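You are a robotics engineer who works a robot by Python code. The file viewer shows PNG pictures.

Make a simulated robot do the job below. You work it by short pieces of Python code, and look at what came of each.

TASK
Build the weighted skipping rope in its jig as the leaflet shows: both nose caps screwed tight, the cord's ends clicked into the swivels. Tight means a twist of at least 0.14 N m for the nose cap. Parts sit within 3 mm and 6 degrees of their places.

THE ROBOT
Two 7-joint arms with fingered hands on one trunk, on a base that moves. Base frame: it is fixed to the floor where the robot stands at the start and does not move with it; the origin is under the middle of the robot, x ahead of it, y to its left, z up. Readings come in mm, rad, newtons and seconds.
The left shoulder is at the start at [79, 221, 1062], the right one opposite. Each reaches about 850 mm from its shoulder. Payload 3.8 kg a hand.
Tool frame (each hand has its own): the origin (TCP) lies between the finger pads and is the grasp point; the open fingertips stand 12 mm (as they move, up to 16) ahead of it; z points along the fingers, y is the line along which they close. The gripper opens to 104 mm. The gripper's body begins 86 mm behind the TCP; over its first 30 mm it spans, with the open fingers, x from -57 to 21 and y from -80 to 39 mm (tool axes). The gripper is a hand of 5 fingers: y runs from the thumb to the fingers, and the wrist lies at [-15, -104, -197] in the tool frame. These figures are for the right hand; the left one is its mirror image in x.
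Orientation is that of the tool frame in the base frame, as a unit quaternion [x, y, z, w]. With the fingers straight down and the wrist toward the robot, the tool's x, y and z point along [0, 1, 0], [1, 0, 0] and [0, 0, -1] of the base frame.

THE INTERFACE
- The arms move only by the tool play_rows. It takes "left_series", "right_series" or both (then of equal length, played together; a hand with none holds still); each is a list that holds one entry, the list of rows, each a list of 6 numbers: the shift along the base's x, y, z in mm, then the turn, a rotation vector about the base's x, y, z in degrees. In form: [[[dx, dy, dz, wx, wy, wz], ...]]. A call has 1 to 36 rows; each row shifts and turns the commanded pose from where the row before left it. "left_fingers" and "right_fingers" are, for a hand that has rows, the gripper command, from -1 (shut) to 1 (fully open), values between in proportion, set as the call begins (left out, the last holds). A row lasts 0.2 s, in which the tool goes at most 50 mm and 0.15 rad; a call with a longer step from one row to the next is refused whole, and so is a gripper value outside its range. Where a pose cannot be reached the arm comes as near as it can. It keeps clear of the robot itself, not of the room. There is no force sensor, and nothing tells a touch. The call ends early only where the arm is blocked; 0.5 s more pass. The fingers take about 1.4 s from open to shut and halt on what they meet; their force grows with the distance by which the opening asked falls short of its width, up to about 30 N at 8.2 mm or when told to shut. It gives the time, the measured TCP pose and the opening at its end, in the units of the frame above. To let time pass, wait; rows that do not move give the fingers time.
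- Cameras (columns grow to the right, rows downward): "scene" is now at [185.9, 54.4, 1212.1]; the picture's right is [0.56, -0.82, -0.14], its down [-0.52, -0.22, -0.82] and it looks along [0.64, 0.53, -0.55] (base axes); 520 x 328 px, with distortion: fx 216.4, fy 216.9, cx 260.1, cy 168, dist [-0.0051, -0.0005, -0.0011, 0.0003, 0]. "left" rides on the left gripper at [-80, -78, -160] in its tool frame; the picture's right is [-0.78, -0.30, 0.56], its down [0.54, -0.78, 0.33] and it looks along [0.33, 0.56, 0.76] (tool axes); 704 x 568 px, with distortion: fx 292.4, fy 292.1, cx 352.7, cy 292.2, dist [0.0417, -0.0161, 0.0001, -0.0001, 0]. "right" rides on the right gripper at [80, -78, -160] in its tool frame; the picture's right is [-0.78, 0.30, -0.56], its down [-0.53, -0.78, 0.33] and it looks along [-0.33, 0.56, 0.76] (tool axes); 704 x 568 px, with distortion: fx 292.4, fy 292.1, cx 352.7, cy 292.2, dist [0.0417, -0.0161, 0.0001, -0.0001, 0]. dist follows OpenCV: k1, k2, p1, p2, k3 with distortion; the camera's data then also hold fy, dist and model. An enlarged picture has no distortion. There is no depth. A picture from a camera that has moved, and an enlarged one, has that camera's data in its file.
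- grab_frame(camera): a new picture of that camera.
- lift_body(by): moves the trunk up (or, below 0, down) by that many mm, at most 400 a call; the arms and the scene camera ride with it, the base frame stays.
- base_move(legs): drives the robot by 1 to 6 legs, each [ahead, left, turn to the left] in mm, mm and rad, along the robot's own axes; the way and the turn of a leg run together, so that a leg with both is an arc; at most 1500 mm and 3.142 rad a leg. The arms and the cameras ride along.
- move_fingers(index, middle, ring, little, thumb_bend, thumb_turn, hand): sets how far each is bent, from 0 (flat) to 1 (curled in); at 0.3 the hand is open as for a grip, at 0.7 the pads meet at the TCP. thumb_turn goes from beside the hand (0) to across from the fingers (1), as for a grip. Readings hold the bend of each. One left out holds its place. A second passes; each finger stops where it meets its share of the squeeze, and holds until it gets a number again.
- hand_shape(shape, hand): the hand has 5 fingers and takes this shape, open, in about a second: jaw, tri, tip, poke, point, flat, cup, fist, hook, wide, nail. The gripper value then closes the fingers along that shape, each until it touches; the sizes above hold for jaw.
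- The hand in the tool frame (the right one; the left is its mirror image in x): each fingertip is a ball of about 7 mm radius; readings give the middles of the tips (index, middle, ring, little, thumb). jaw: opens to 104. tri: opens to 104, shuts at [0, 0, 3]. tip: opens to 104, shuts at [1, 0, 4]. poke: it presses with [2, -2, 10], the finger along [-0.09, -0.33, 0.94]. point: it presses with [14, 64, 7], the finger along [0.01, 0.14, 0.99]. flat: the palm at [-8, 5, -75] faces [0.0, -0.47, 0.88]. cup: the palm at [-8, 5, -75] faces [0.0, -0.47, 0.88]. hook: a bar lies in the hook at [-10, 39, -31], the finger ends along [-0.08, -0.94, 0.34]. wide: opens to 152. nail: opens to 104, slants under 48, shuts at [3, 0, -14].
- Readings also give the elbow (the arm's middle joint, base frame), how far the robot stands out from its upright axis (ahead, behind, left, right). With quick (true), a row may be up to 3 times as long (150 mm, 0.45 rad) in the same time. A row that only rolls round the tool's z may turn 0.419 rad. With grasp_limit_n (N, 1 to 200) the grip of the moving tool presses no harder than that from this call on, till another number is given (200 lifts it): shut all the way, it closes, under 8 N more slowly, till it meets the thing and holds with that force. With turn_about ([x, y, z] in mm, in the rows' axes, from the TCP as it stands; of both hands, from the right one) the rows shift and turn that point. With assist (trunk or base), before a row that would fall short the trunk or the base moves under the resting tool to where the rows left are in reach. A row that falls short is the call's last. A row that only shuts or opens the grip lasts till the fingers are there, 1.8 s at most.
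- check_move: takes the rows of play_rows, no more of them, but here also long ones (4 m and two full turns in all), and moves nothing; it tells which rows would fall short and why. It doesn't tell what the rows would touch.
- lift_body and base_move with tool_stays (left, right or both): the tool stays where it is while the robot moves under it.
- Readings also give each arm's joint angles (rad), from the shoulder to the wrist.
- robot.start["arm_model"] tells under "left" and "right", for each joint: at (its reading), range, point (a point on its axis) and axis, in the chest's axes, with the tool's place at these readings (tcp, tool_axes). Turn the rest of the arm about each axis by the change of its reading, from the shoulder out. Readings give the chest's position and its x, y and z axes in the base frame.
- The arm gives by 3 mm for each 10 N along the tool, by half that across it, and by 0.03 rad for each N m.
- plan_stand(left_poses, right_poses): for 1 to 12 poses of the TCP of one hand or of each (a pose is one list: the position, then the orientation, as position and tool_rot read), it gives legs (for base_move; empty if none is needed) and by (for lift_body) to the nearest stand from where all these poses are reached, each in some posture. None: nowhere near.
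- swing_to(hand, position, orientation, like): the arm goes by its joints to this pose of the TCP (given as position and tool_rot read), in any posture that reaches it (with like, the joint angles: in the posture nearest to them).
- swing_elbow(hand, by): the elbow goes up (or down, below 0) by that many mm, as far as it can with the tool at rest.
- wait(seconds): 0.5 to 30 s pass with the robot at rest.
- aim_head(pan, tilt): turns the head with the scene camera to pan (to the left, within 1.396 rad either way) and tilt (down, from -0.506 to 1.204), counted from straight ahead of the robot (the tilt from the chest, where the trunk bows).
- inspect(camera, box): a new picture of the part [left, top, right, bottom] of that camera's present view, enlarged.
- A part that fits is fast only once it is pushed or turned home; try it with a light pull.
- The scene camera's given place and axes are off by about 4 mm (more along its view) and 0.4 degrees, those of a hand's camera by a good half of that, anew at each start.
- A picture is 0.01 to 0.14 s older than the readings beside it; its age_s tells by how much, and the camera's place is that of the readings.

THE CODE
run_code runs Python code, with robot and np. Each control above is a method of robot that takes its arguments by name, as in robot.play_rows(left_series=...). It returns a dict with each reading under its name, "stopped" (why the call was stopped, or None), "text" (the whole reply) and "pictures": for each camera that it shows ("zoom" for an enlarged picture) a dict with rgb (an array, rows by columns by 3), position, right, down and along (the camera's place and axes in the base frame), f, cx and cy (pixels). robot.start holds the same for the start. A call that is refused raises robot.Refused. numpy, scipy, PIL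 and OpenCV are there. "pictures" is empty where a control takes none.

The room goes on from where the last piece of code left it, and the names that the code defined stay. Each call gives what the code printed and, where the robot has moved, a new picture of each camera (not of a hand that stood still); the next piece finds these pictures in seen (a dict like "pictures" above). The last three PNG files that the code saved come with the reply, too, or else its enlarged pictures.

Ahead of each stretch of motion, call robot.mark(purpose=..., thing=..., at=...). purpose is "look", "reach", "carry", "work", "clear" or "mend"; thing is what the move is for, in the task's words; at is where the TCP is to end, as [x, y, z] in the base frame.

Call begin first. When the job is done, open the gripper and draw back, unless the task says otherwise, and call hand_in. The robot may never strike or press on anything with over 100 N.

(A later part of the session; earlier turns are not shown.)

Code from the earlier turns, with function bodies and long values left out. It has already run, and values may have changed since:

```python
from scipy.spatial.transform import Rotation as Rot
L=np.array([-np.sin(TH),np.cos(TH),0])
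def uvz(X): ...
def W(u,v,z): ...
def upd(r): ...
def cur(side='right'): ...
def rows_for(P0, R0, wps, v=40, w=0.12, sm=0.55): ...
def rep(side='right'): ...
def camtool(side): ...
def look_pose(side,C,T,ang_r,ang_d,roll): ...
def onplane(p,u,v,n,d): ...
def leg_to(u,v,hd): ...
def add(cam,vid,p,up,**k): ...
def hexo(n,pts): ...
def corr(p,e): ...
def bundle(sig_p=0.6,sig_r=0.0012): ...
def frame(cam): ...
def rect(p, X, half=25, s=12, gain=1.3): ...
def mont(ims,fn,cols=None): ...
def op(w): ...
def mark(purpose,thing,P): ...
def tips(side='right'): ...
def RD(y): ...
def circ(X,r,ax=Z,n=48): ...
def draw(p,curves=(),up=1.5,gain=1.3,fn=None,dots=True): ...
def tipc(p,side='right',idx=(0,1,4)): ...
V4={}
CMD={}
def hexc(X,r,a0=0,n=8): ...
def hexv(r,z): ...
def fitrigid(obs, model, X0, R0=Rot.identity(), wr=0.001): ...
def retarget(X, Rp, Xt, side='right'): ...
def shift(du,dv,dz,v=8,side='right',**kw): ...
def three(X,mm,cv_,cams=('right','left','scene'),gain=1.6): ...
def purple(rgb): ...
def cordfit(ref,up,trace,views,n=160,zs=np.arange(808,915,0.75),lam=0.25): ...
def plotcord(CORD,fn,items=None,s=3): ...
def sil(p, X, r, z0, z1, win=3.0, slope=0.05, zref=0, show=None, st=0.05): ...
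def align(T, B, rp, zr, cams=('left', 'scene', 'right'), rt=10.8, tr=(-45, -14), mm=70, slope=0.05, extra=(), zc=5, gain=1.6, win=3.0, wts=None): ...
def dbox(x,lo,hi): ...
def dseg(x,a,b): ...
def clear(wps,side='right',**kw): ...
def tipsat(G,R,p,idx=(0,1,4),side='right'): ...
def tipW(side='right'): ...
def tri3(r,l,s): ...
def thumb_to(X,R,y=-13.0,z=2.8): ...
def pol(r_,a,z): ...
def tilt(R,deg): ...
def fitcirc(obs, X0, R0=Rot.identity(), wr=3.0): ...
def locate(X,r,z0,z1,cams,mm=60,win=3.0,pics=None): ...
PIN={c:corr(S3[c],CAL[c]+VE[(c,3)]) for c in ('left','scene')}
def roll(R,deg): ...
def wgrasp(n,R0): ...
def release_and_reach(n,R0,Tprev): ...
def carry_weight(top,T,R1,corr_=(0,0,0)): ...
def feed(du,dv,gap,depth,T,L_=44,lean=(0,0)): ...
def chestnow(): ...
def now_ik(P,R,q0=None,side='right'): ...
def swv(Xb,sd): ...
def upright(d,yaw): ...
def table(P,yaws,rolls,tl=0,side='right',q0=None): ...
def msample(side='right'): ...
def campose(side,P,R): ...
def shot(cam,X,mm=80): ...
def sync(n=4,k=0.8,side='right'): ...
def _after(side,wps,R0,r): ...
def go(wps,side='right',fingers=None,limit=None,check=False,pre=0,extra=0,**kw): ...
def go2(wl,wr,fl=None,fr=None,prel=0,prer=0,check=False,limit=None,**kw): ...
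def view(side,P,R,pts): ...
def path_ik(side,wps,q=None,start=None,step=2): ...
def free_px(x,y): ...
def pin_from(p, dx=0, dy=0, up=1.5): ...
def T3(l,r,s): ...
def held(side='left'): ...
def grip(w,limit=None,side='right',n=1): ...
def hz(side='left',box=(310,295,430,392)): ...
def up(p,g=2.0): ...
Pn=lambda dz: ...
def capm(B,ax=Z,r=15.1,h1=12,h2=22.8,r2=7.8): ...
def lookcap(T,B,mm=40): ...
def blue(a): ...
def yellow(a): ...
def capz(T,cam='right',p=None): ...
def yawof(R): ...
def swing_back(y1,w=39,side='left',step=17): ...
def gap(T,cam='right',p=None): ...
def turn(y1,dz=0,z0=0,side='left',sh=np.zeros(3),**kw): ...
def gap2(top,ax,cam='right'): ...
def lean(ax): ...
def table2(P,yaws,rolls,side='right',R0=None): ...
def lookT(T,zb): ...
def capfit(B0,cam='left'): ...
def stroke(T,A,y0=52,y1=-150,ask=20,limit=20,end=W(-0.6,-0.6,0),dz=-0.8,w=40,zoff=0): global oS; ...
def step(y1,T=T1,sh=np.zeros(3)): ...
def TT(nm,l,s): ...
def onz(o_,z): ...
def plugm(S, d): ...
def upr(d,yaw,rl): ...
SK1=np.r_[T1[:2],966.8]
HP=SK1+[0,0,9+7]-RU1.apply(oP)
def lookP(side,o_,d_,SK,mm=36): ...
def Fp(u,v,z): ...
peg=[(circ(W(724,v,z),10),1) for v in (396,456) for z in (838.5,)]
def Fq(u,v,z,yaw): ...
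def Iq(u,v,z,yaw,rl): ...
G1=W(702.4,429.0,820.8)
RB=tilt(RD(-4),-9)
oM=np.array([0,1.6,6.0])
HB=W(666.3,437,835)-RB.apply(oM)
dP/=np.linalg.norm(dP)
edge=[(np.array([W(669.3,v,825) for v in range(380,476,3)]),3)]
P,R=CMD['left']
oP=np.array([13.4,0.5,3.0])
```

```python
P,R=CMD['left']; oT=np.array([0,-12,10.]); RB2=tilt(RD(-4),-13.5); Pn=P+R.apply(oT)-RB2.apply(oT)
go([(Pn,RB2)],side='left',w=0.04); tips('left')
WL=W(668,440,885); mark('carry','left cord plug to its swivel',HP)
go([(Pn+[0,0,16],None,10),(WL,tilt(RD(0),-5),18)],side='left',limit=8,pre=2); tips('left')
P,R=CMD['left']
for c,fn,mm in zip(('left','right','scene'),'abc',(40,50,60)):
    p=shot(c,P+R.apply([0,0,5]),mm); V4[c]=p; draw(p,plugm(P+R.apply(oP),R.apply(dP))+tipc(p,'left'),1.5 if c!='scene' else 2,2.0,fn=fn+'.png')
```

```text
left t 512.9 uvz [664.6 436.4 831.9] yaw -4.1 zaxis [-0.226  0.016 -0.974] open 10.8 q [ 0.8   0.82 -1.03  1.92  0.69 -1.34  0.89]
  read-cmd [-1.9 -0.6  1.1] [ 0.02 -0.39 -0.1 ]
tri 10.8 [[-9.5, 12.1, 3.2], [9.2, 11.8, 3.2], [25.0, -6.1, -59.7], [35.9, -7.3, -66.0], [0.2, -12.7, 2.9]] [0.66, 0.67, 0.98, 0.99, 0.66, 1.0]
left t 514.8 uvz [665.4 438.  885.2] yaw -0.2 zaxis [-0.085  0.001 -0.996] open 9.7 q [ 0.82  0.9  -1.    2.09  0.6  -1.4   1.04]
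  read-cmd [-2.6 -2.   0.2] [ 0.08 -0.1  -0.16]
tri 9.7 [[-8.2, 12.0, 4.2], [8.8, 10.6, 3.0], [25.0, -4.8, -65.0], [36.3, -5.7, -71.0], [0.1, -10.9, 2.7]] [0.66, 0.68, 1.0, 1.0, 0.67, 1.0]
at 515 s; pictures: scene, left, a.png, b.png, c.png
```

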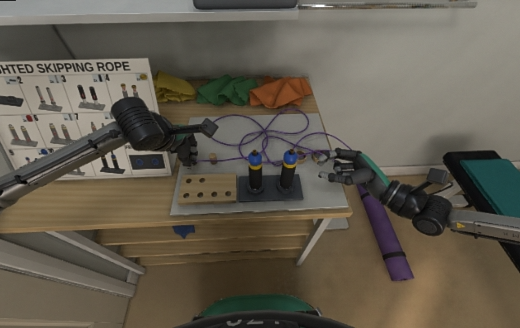

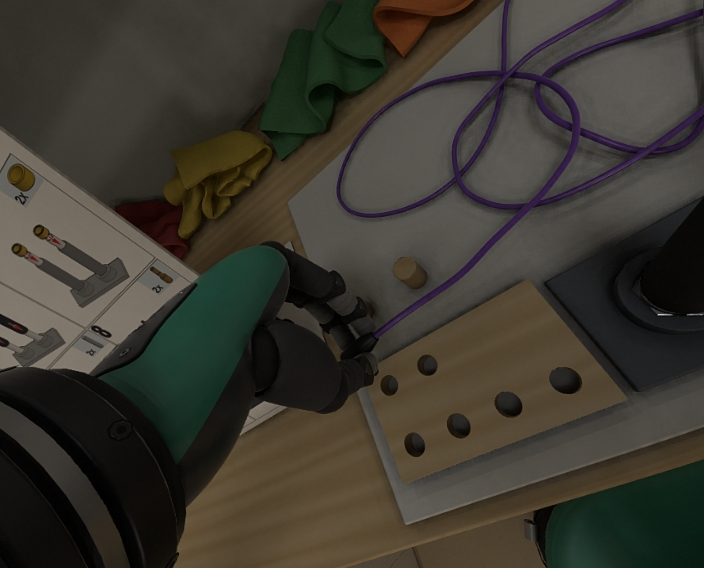

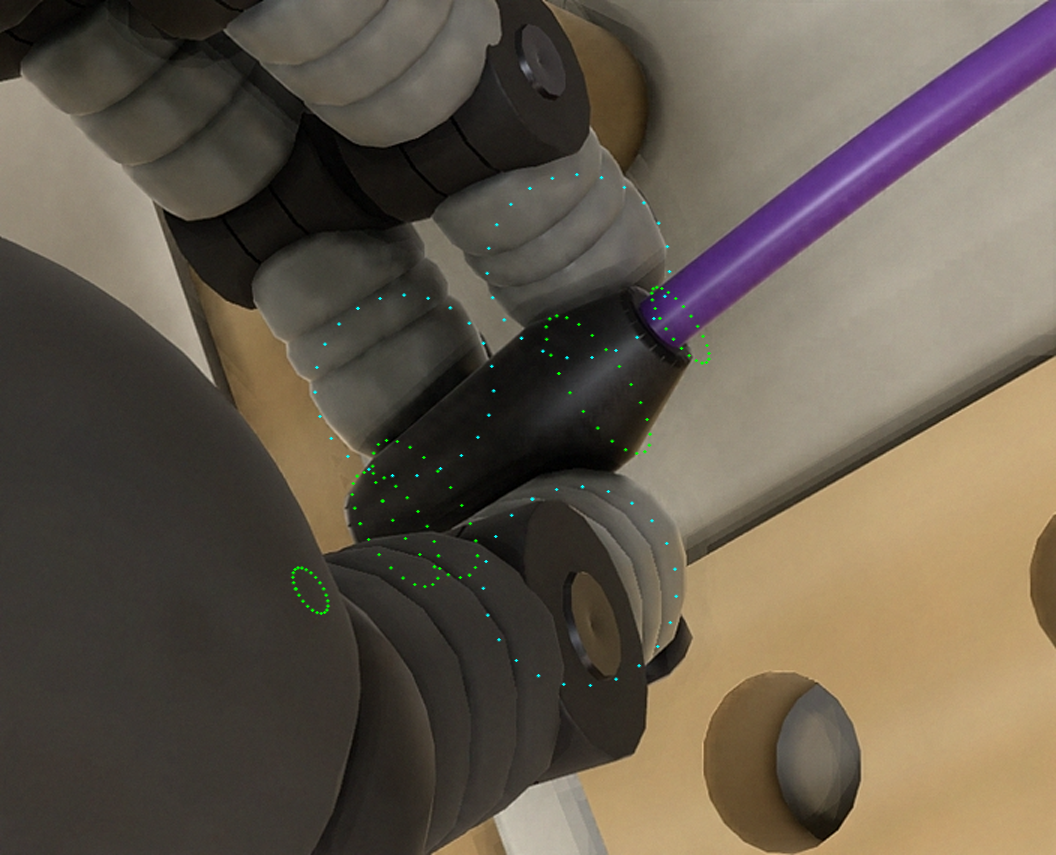

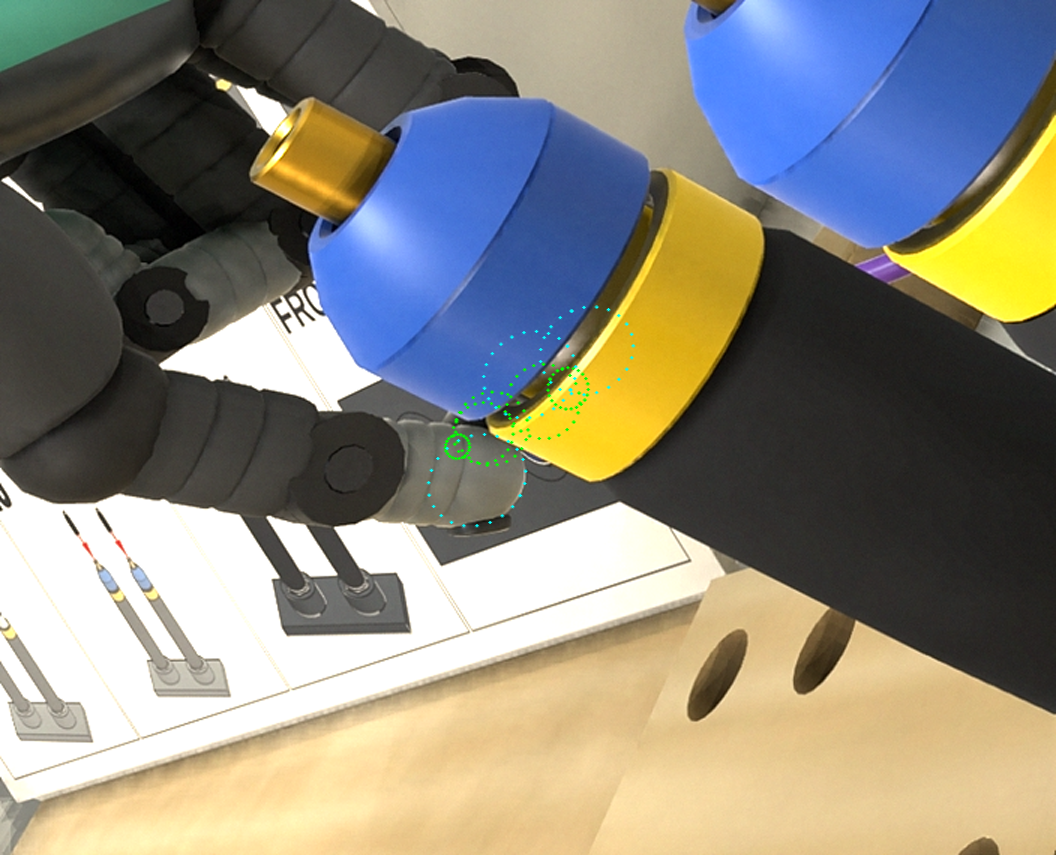

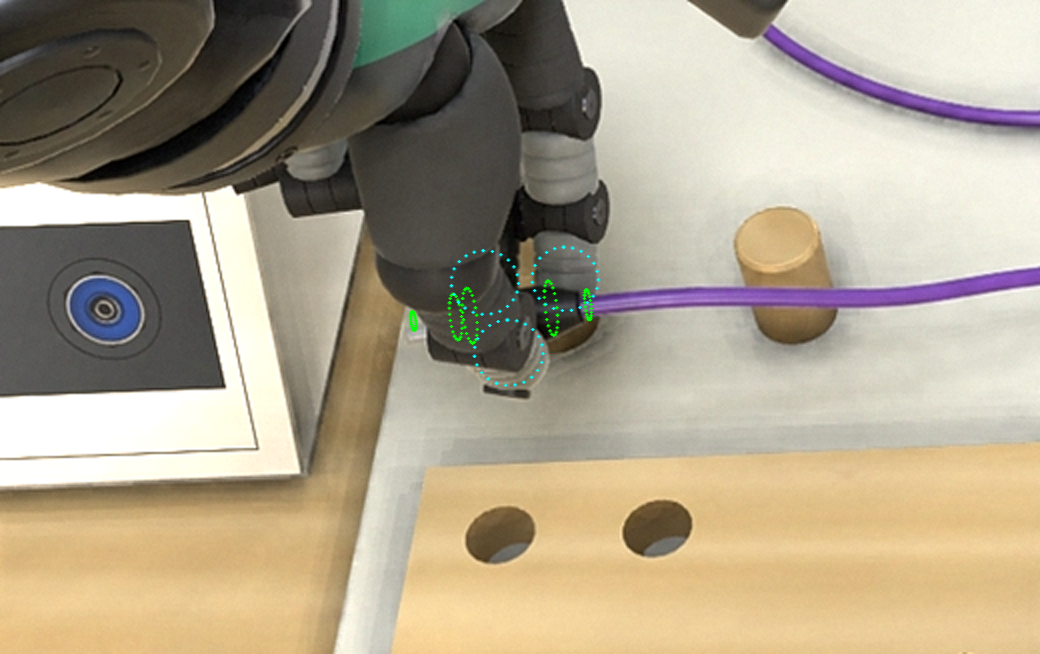

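```python
oP=np.array([13.6,-0.6,2.4]); dP=np.array([-1.,0.11,-0.04]); dP/=np.linalg.norm(dP)
RU1=upr(dP,-12,-90); HP=SK1+[0,0,9+8]-RU1.apply(oP); print(uvz(HP))
wl=[(W(680,405,962),roll(RD(-3),-15),30),(W(690,338,1003),roll(RD(-8),-52)),(W(672,296,1010),RU1),(HP+W(-45,4,16),None,30),(HP+[0,0,6],None,22),(HP,None,8)]
clear(wl,side='left'); go(wl,side='left',check=True,w=0.135)
mark('carry','left cord plug to its swivel',HP); go(wl,side='left',w=0.135); tips('left')
lookP('left',oP,dP,SK1)
```

```text
[623.9 277.7 997.5]
clearance {'shelf': 143, 'tray': 163, 'leaflet': 48, 'handles': 8, 'other': 166, 'mat': 100}
20 rows: every row is in reach
left t 519.1 uvz [622.6 276.4 997.3] yaw -11.8 zaxis [-0.2   -0.979 -0.038] open 8.4 q [ 0.16  0.62 -0.48  1.96  2.   -0.52  0.09]
  read-cmd [-1.3 -1.3 -0.2] [-0.12  0.11  0.32]
tri 8.4 [[-8.2, 12.0, 4.2], [8.8, 10.6, 3.0], [24.5, -3.7, -65.9], [36.3, -5.7, -71.0], [1.4, -10.5, 3.2]] [0.66, 0.67, 1.0, 1.0, 0.68, 1.0]
at 519 s; pictures: scene, left, a.png, b.png, c.png
```

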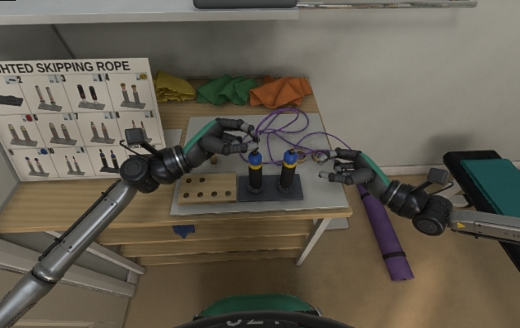

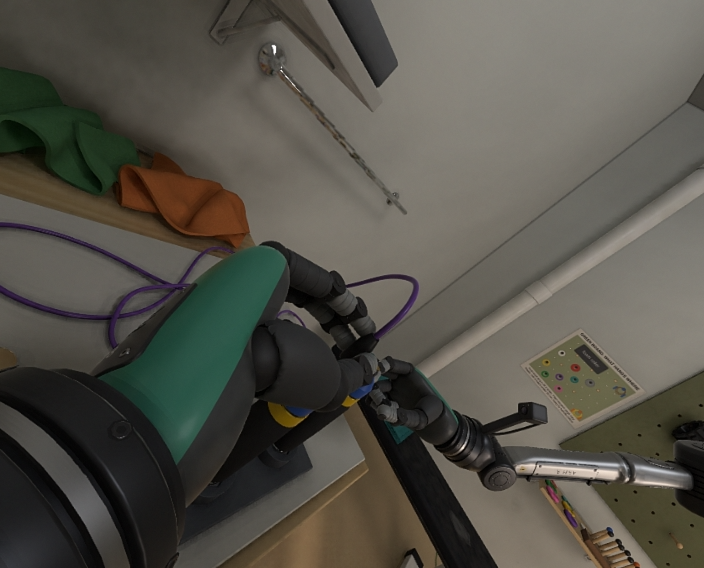

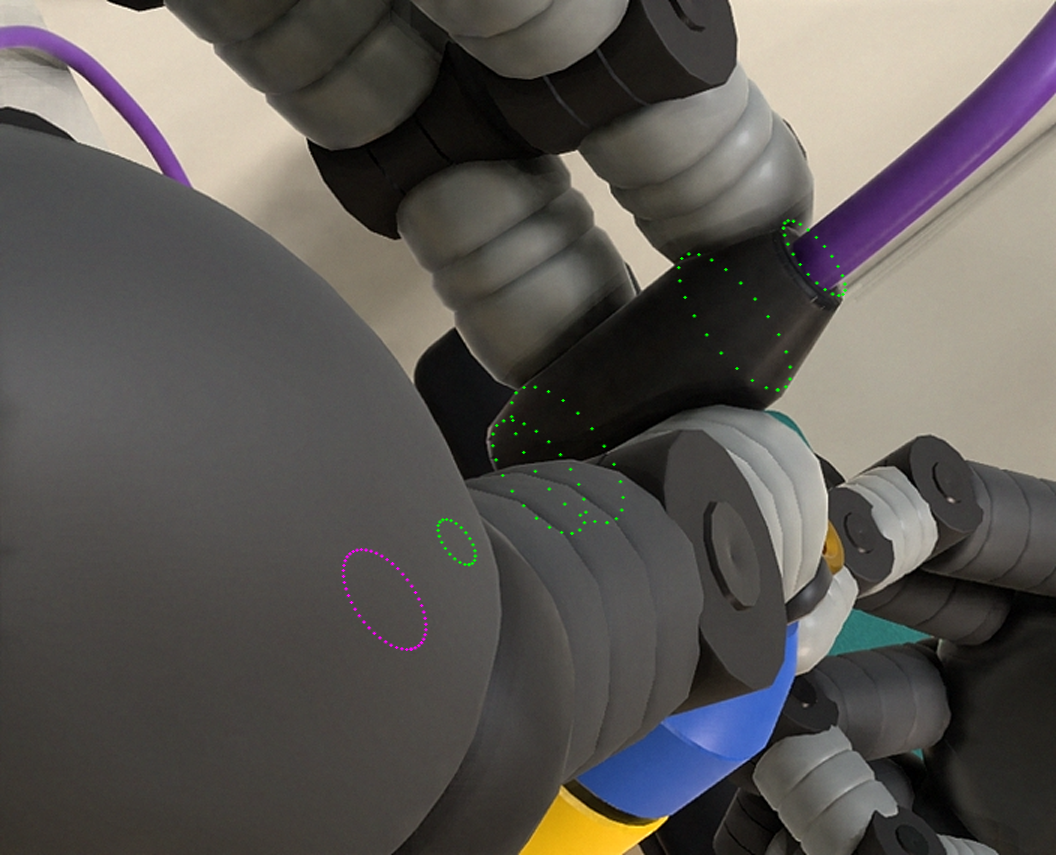

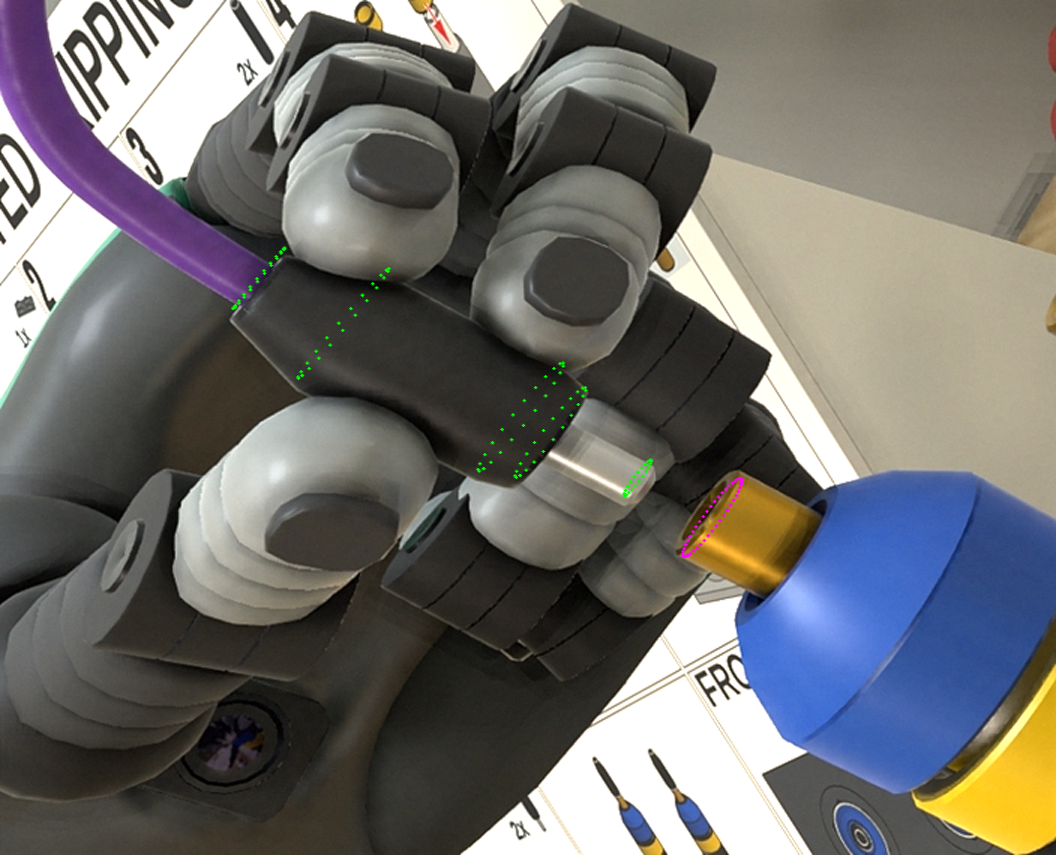

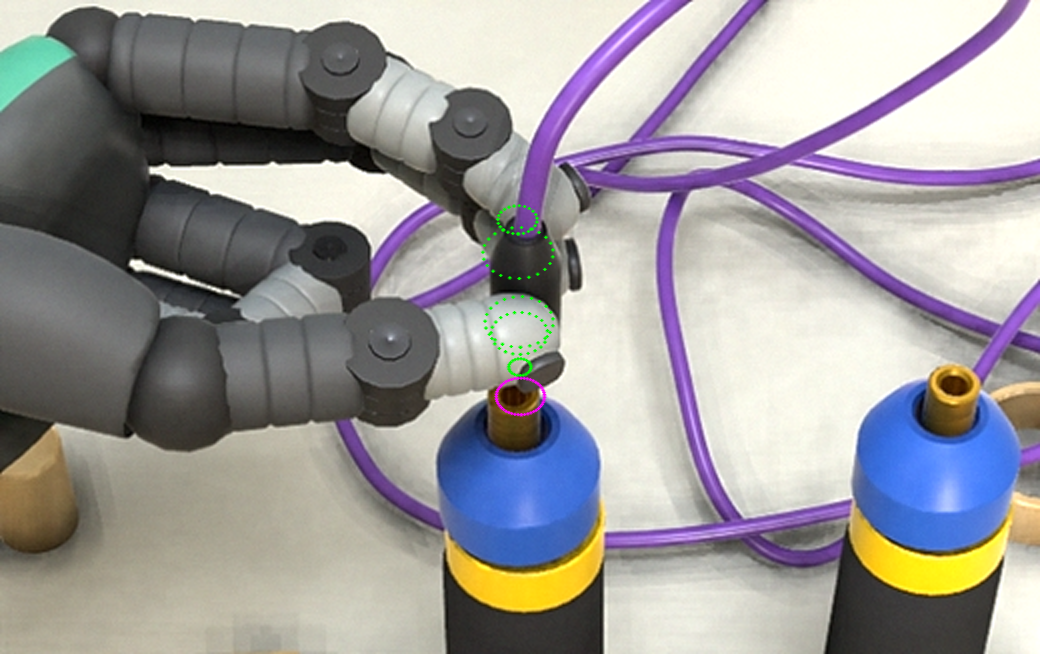

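```python
PIN['right']={k:V4['right'][k] for k in ('position','right','down','along')}
P,R=CMD['left']; go([(P+W(1.6,2.1,-4.4),None,2.5)],side='left')
def lookP(side,o_,d_,SK,mm=22):
    P,R=CMD[side]; S=P+R.apply(o_); oth='right' if side=='left' else 'left'
    for c,fn in zip((side,oth,'scene'),'abc'):
        p=shot(c,SK+[0,0,12] if c!=side else S+[0,0,12],mm if c!=side else 30); V4[c]=p; draw(p,plugm(S,R.apply(d_))+[(circ(SK,4.4),1)],1.5 if c!='scene' else 2,2.0,fn=fn+'.png')
def pinoff(side,o_,d_,SK):
    P,R=CMD[side]; S=P+R.apply(o_); oth='right' if side=='left' else 'left'; A=[];b=[]
    for c in (oth,'scene'):
        p=V4[c]; sh=[]
        if c=='scene': e,o,sl,rr=sil(p,S,6.0,16,22,slope=0,show=sh)
        else: e,o,sl,rr=sil(p,S,6.0,4,19,slope=0.1,zref=-9,show=sh)
        e2,o2,sl2,rr2=sil(p,SK,4.4,-6.5,-1.5,slope=0,show=sh)
        off=(S-SK)@e+o-o2; print(c,'e',uvz(e*10)/10,'plug',round(o,2),round(sl,3),round(rr,2),'socket',round(o2,2),round(rr2,2),'off',round(off,2)); A.append(e[:2]); b.append(off)
        draw(p,sh,1.5 if c!='scene' else 2,2.0,fn=('b' if c!='scene' else 'c')+'.png')
    d=np.r_[np.linalg.solve(A,b),0]; print('pin - socket',uvz(d)); return d
lookP('left',oP,dP,SK1); d=pinoff('left',oP,dP,SK1)
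```

```text
left t 520.3 uvz [623.5 278.4 995.1] yaw -11.7 zaxis [-0.198 -0.979 -0.042] open 8.4 q [ 0.15  0.61 -0.47  1.95  2.01 -0.53  0.07]
  read-cmd [-2.  -1.4  2. ] [0.1  0.23 0.44]
right e [-0.93  0.37  0.  ] plug -0.9 0.04 5.3 socket -0.15 4.8 off -1.45
scene e [0.02 1.   0.  ] plug -1.75 0.0 6.55 socket 1.2 4.9 off -0.82
pin - socket [ 1.2 -0.8  0. ]
at 520 s; pictures: scene, left, a.png, b.png, c.png
```

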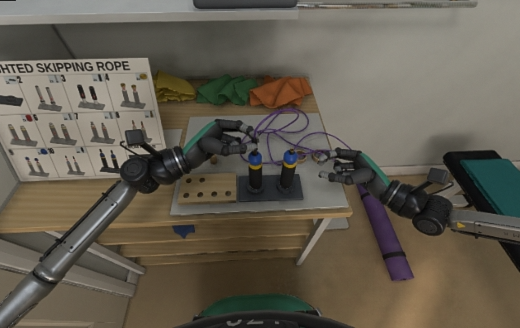

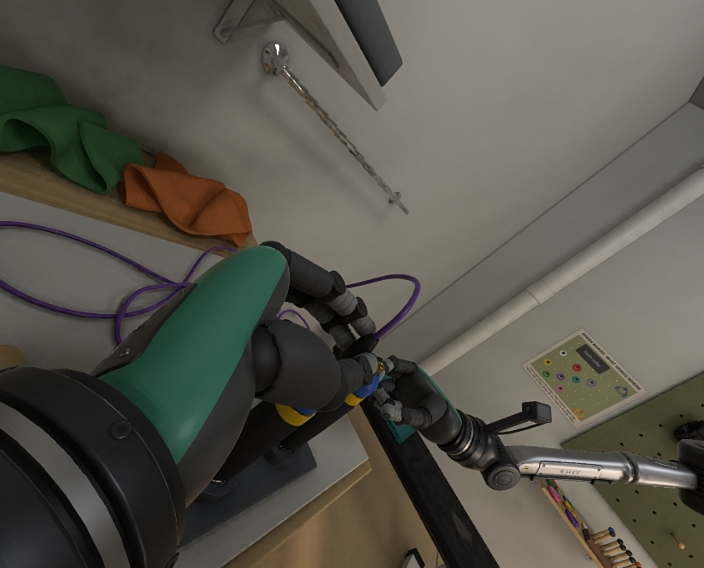

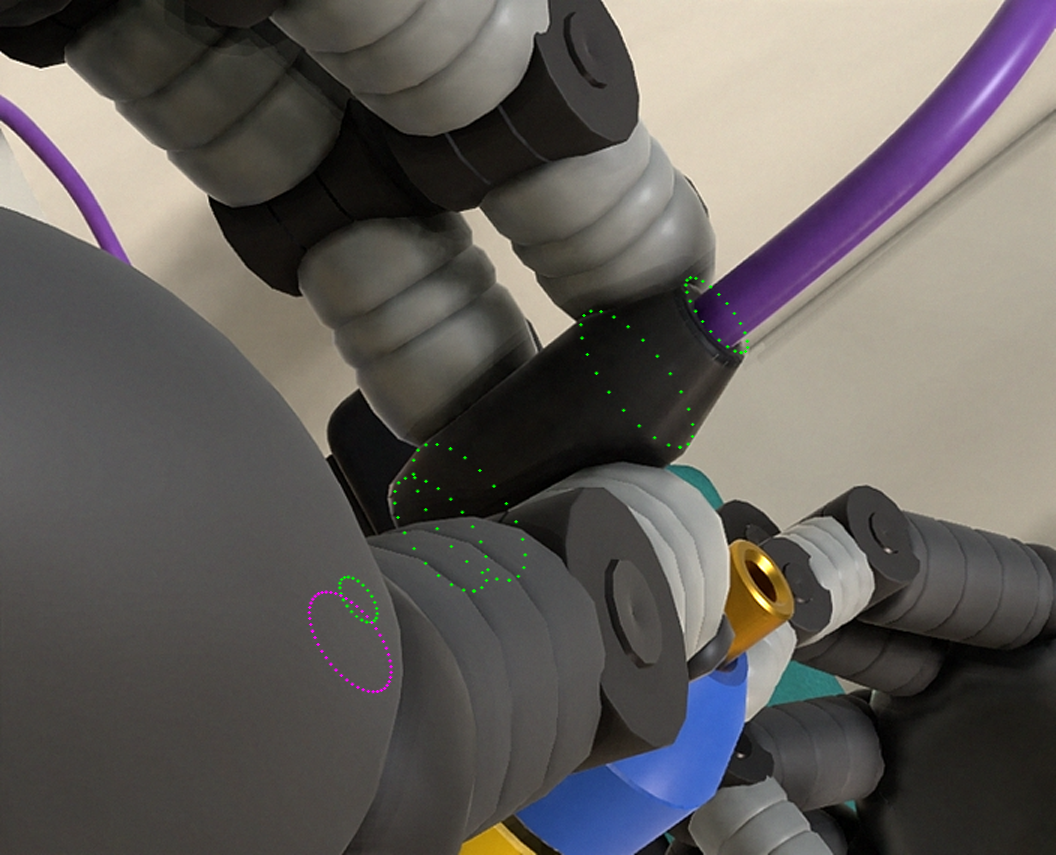

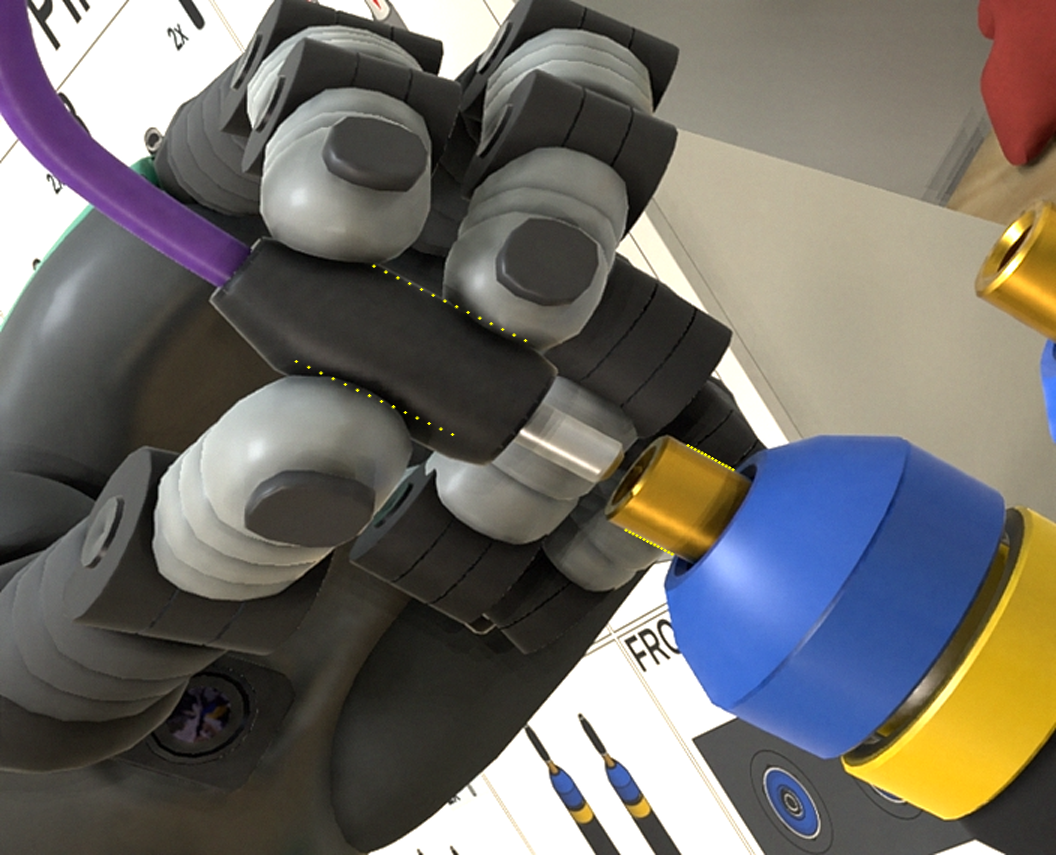

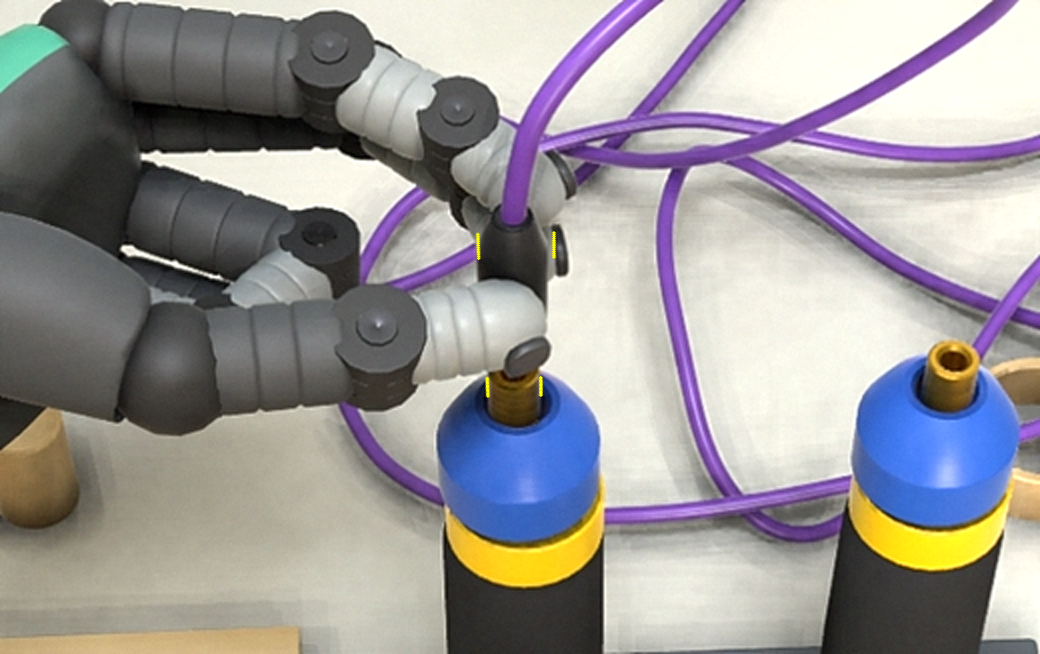

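```python
P,R=CMD['left']; mark('work','left cord plug into its swivel',P+[0,0,-14])
go([(P+W(0,0,-9.5),None,2.5)],side='left'); tips('left')
lookP('left',oP,dP,SK1)
```

```text
left t 521.7 uvz [625.2 279.1 985.4] yaw -11.6 zaxis [-0.197 -0.98  -0.037] open 8.1 q [ 0.14  0.59 -0.46  1.93  2.02 -0.55  0.04]
  read-cmd [-0.3 -0.7  1.8] [-0.18  0.05  0.48]
tri 8.1 [[-8.7, 13.6, 4.4], [7.5, 10.9, 3.9], [24.5, -3.7, -65.9], [36.3, -5.7, -71.0], [-1.8, -11.2, 3.6]] [0.65, 0.68, 1.0, 1.0, 0.68, 1.0]
at 522 s; pictures: scene, left, a.png, b.png, c.png
```

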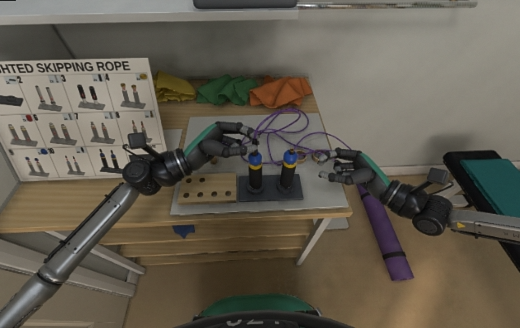

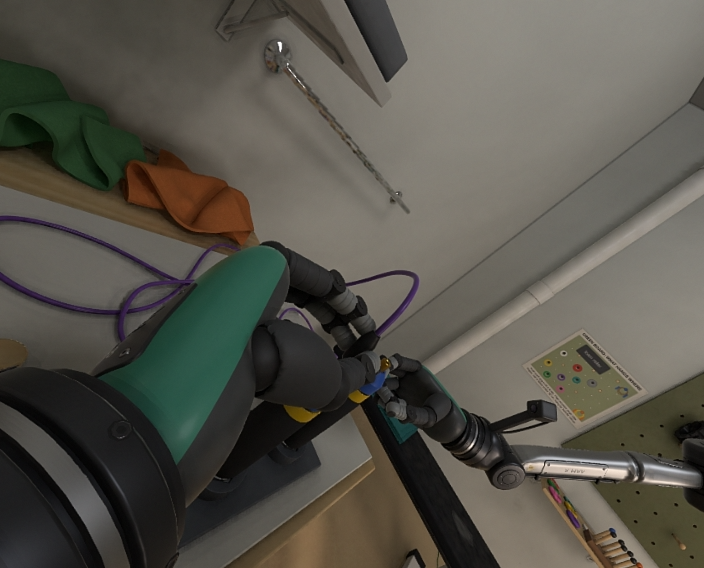

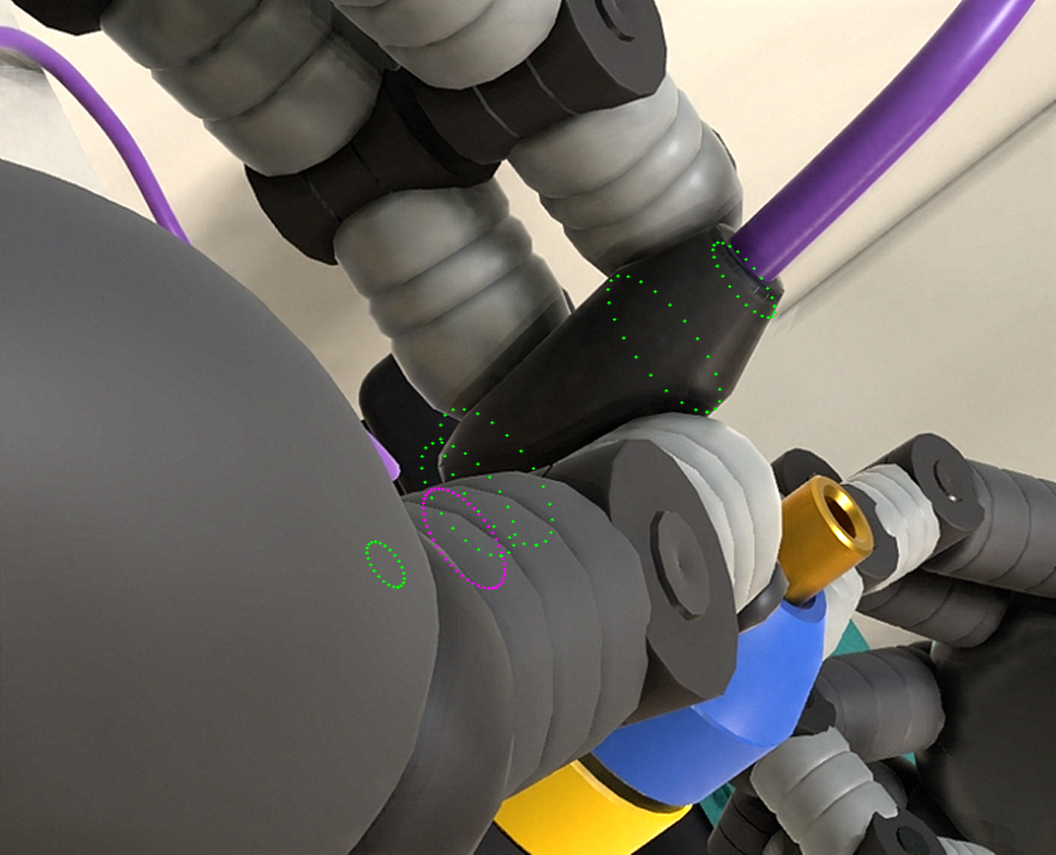

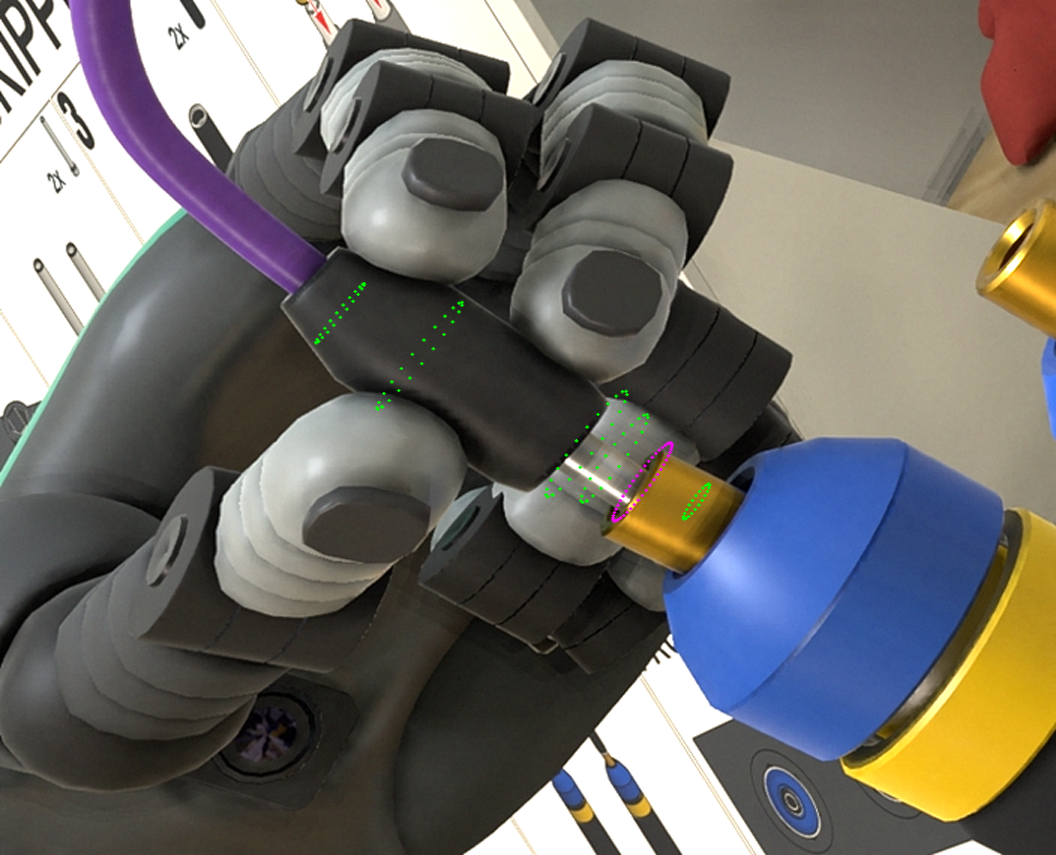

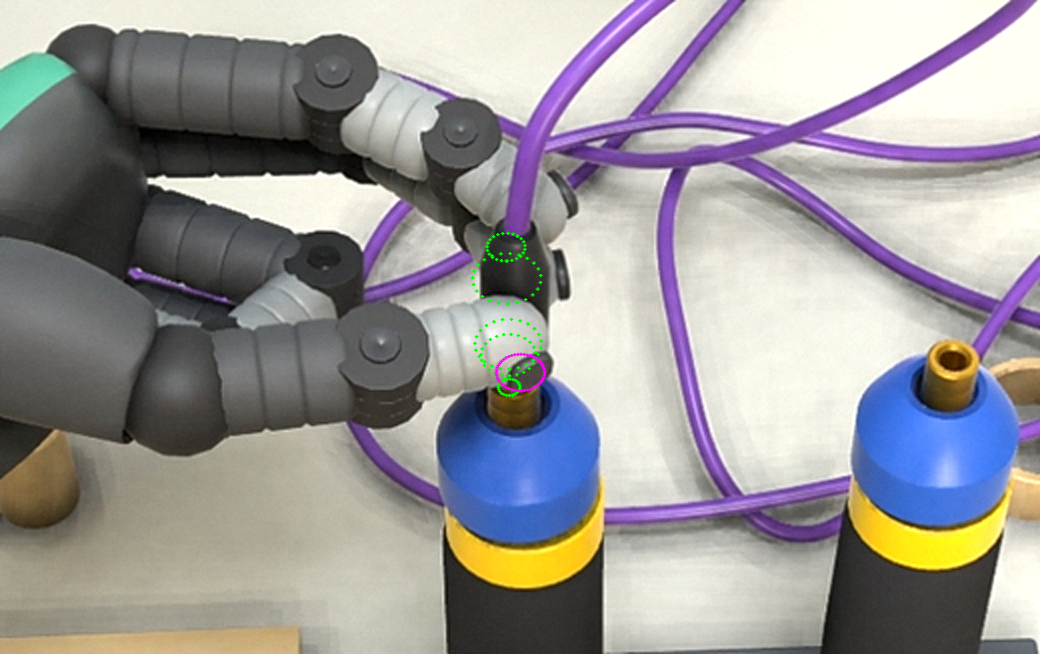

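```python
P,R=CMD['left']; piv=SK1+[0,0,-1]; Rr=Rot.from_rotvec(-L*4.0,degrees=True)
Pn=piv+Rr.apply(P-piv)+W(0.4,0,-3.5); print(uvz(Pn-P))
go([(Pn,Rr*R,2)],side='left',limit=22,pre=2,w=0.035); tips('left')
lookP('left',oP,dP,SK1)
```

```text
[-0.8 -0.  -3.5]
left t 523.5 uvz [622.1 277.9 984.7] yaw -11.7 zaxis [-0.193 -0.98  -0.049] open 8.0 q [ 0.12  0.54 -0.42  1.91  2.04 -0.59 -0.09]
  read-cmd [-2.6 -1.9  4.6] [-0.26 -0.31  0.55]
tri 8.0 [[-8.7, 13.6, 4.4], [8.5, 11.3, 2.4], [24.5, -3.7, -65.9], [36.3, -5.7, -71.0], [-0.7, -9.8, 3.0]] [0.65, 0.68, 1.0, 1.0, 0.68, 1.0]
at 524 s; pictures: scene, left, a.png, b.png, c.png
```

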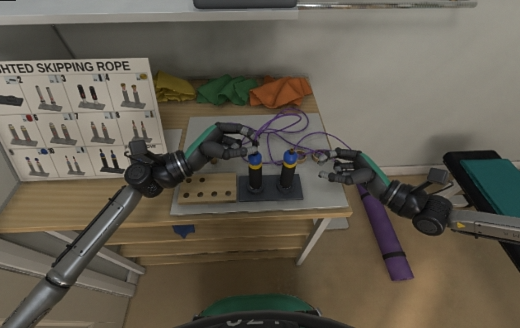

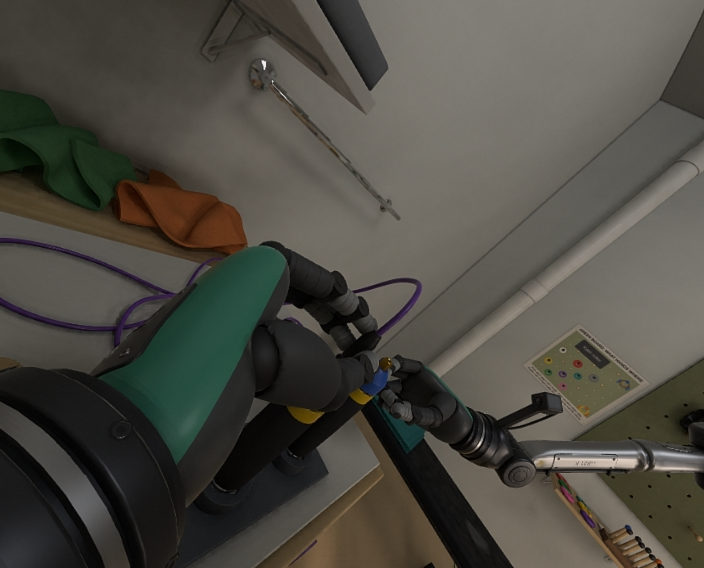

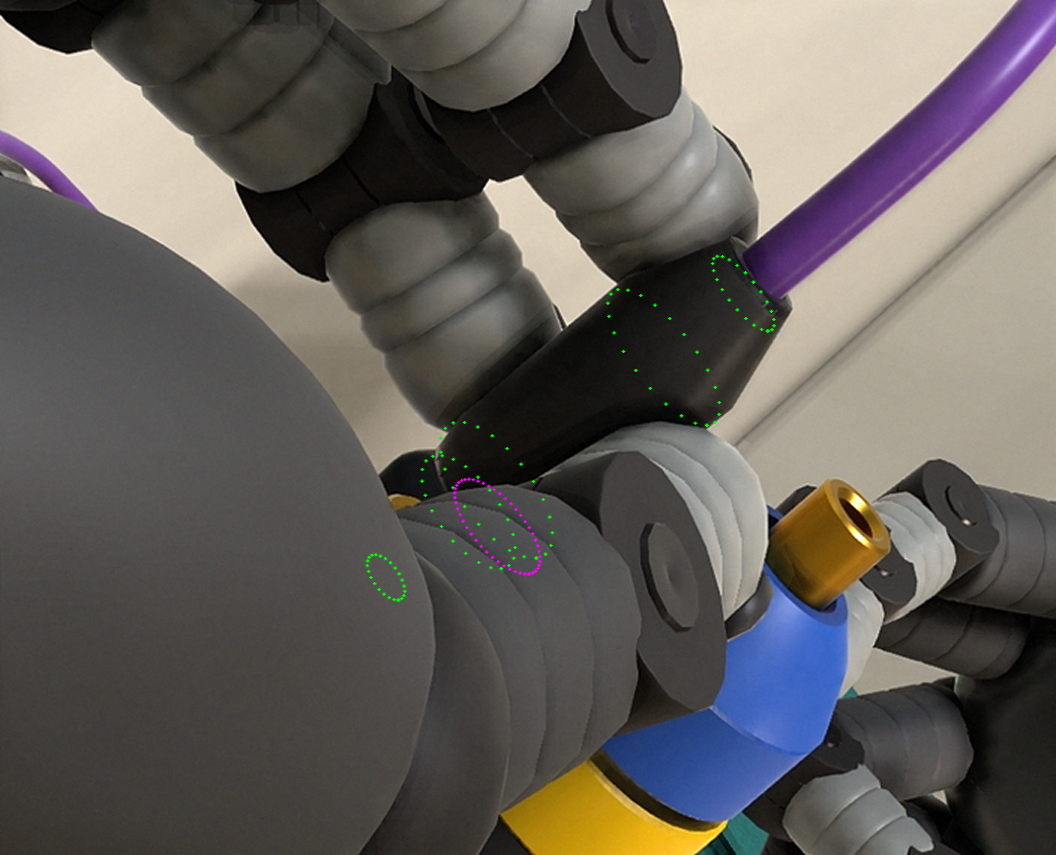

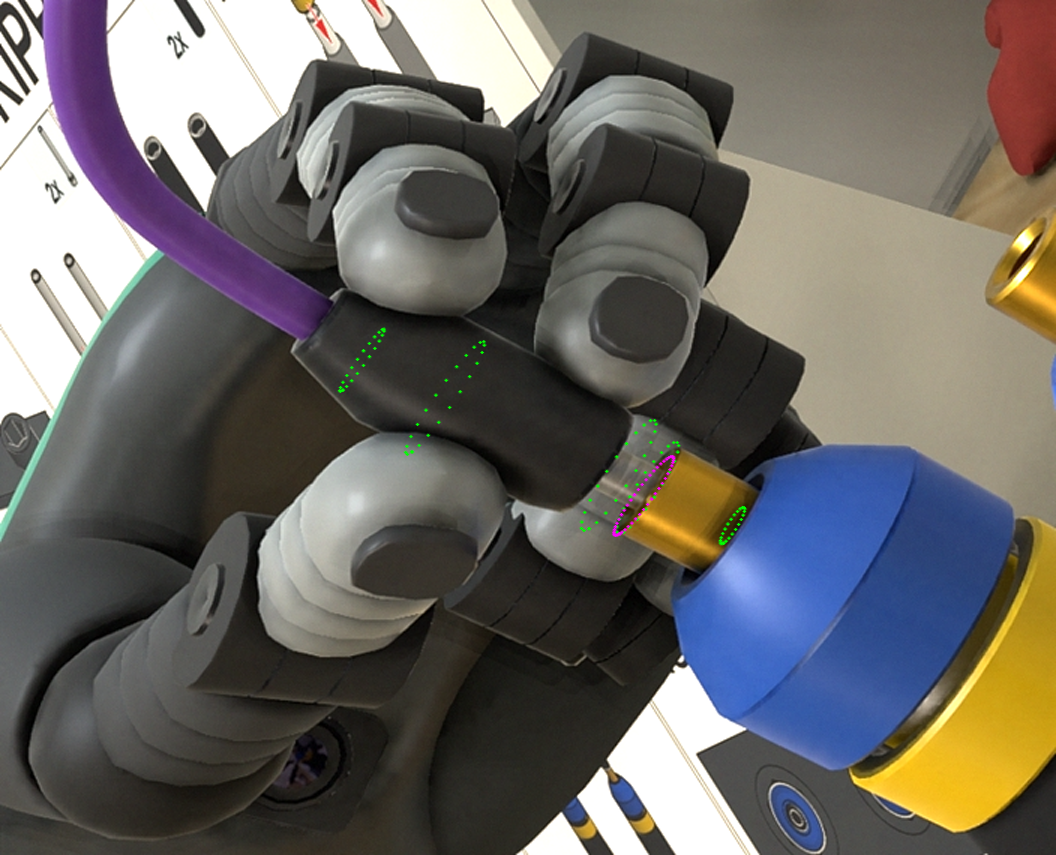

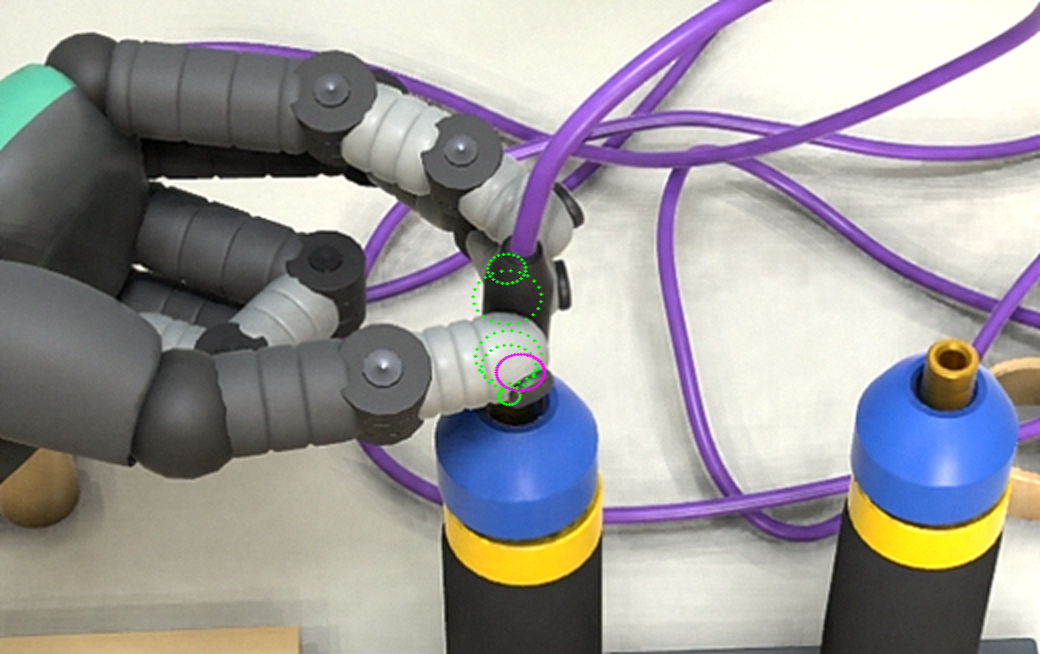

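```python
print(CMD, oP,dP,SK1)
lookP('left',oP,dP,SK1)
```

```text
{'right': (array([569.77025524, 252.6457129 , 915.        ]), Rotation.from_matrix(array([[-9.08804343e-03,  9.98629535e-01, -5.15408555e-02],
                            [ 1.73410199e-01,  5.23359562e-02,  9.83458108e-01],
                            [ 9.84807753e-01, -5.55111512e-17, -1.73648178e-01]]))), 'left': (array([545.71671605, 413.15049762, 980.10289397]), Rotation.from_matrix(array([[ 0.17577866,  0.98416555,  0.02280425],
                            [ 0.05715179,  0.01292364, -0.99828185],
                            [-0.98276932,  0.17677995, -0.05397512]])))} [13.6 -0.6  2.4] [-0.99321959  0.10925415 -0.03972878] [546.37766277 409.09326519 966.8       ]
at 524 s; pictures: a.png, b.png, c.png
```

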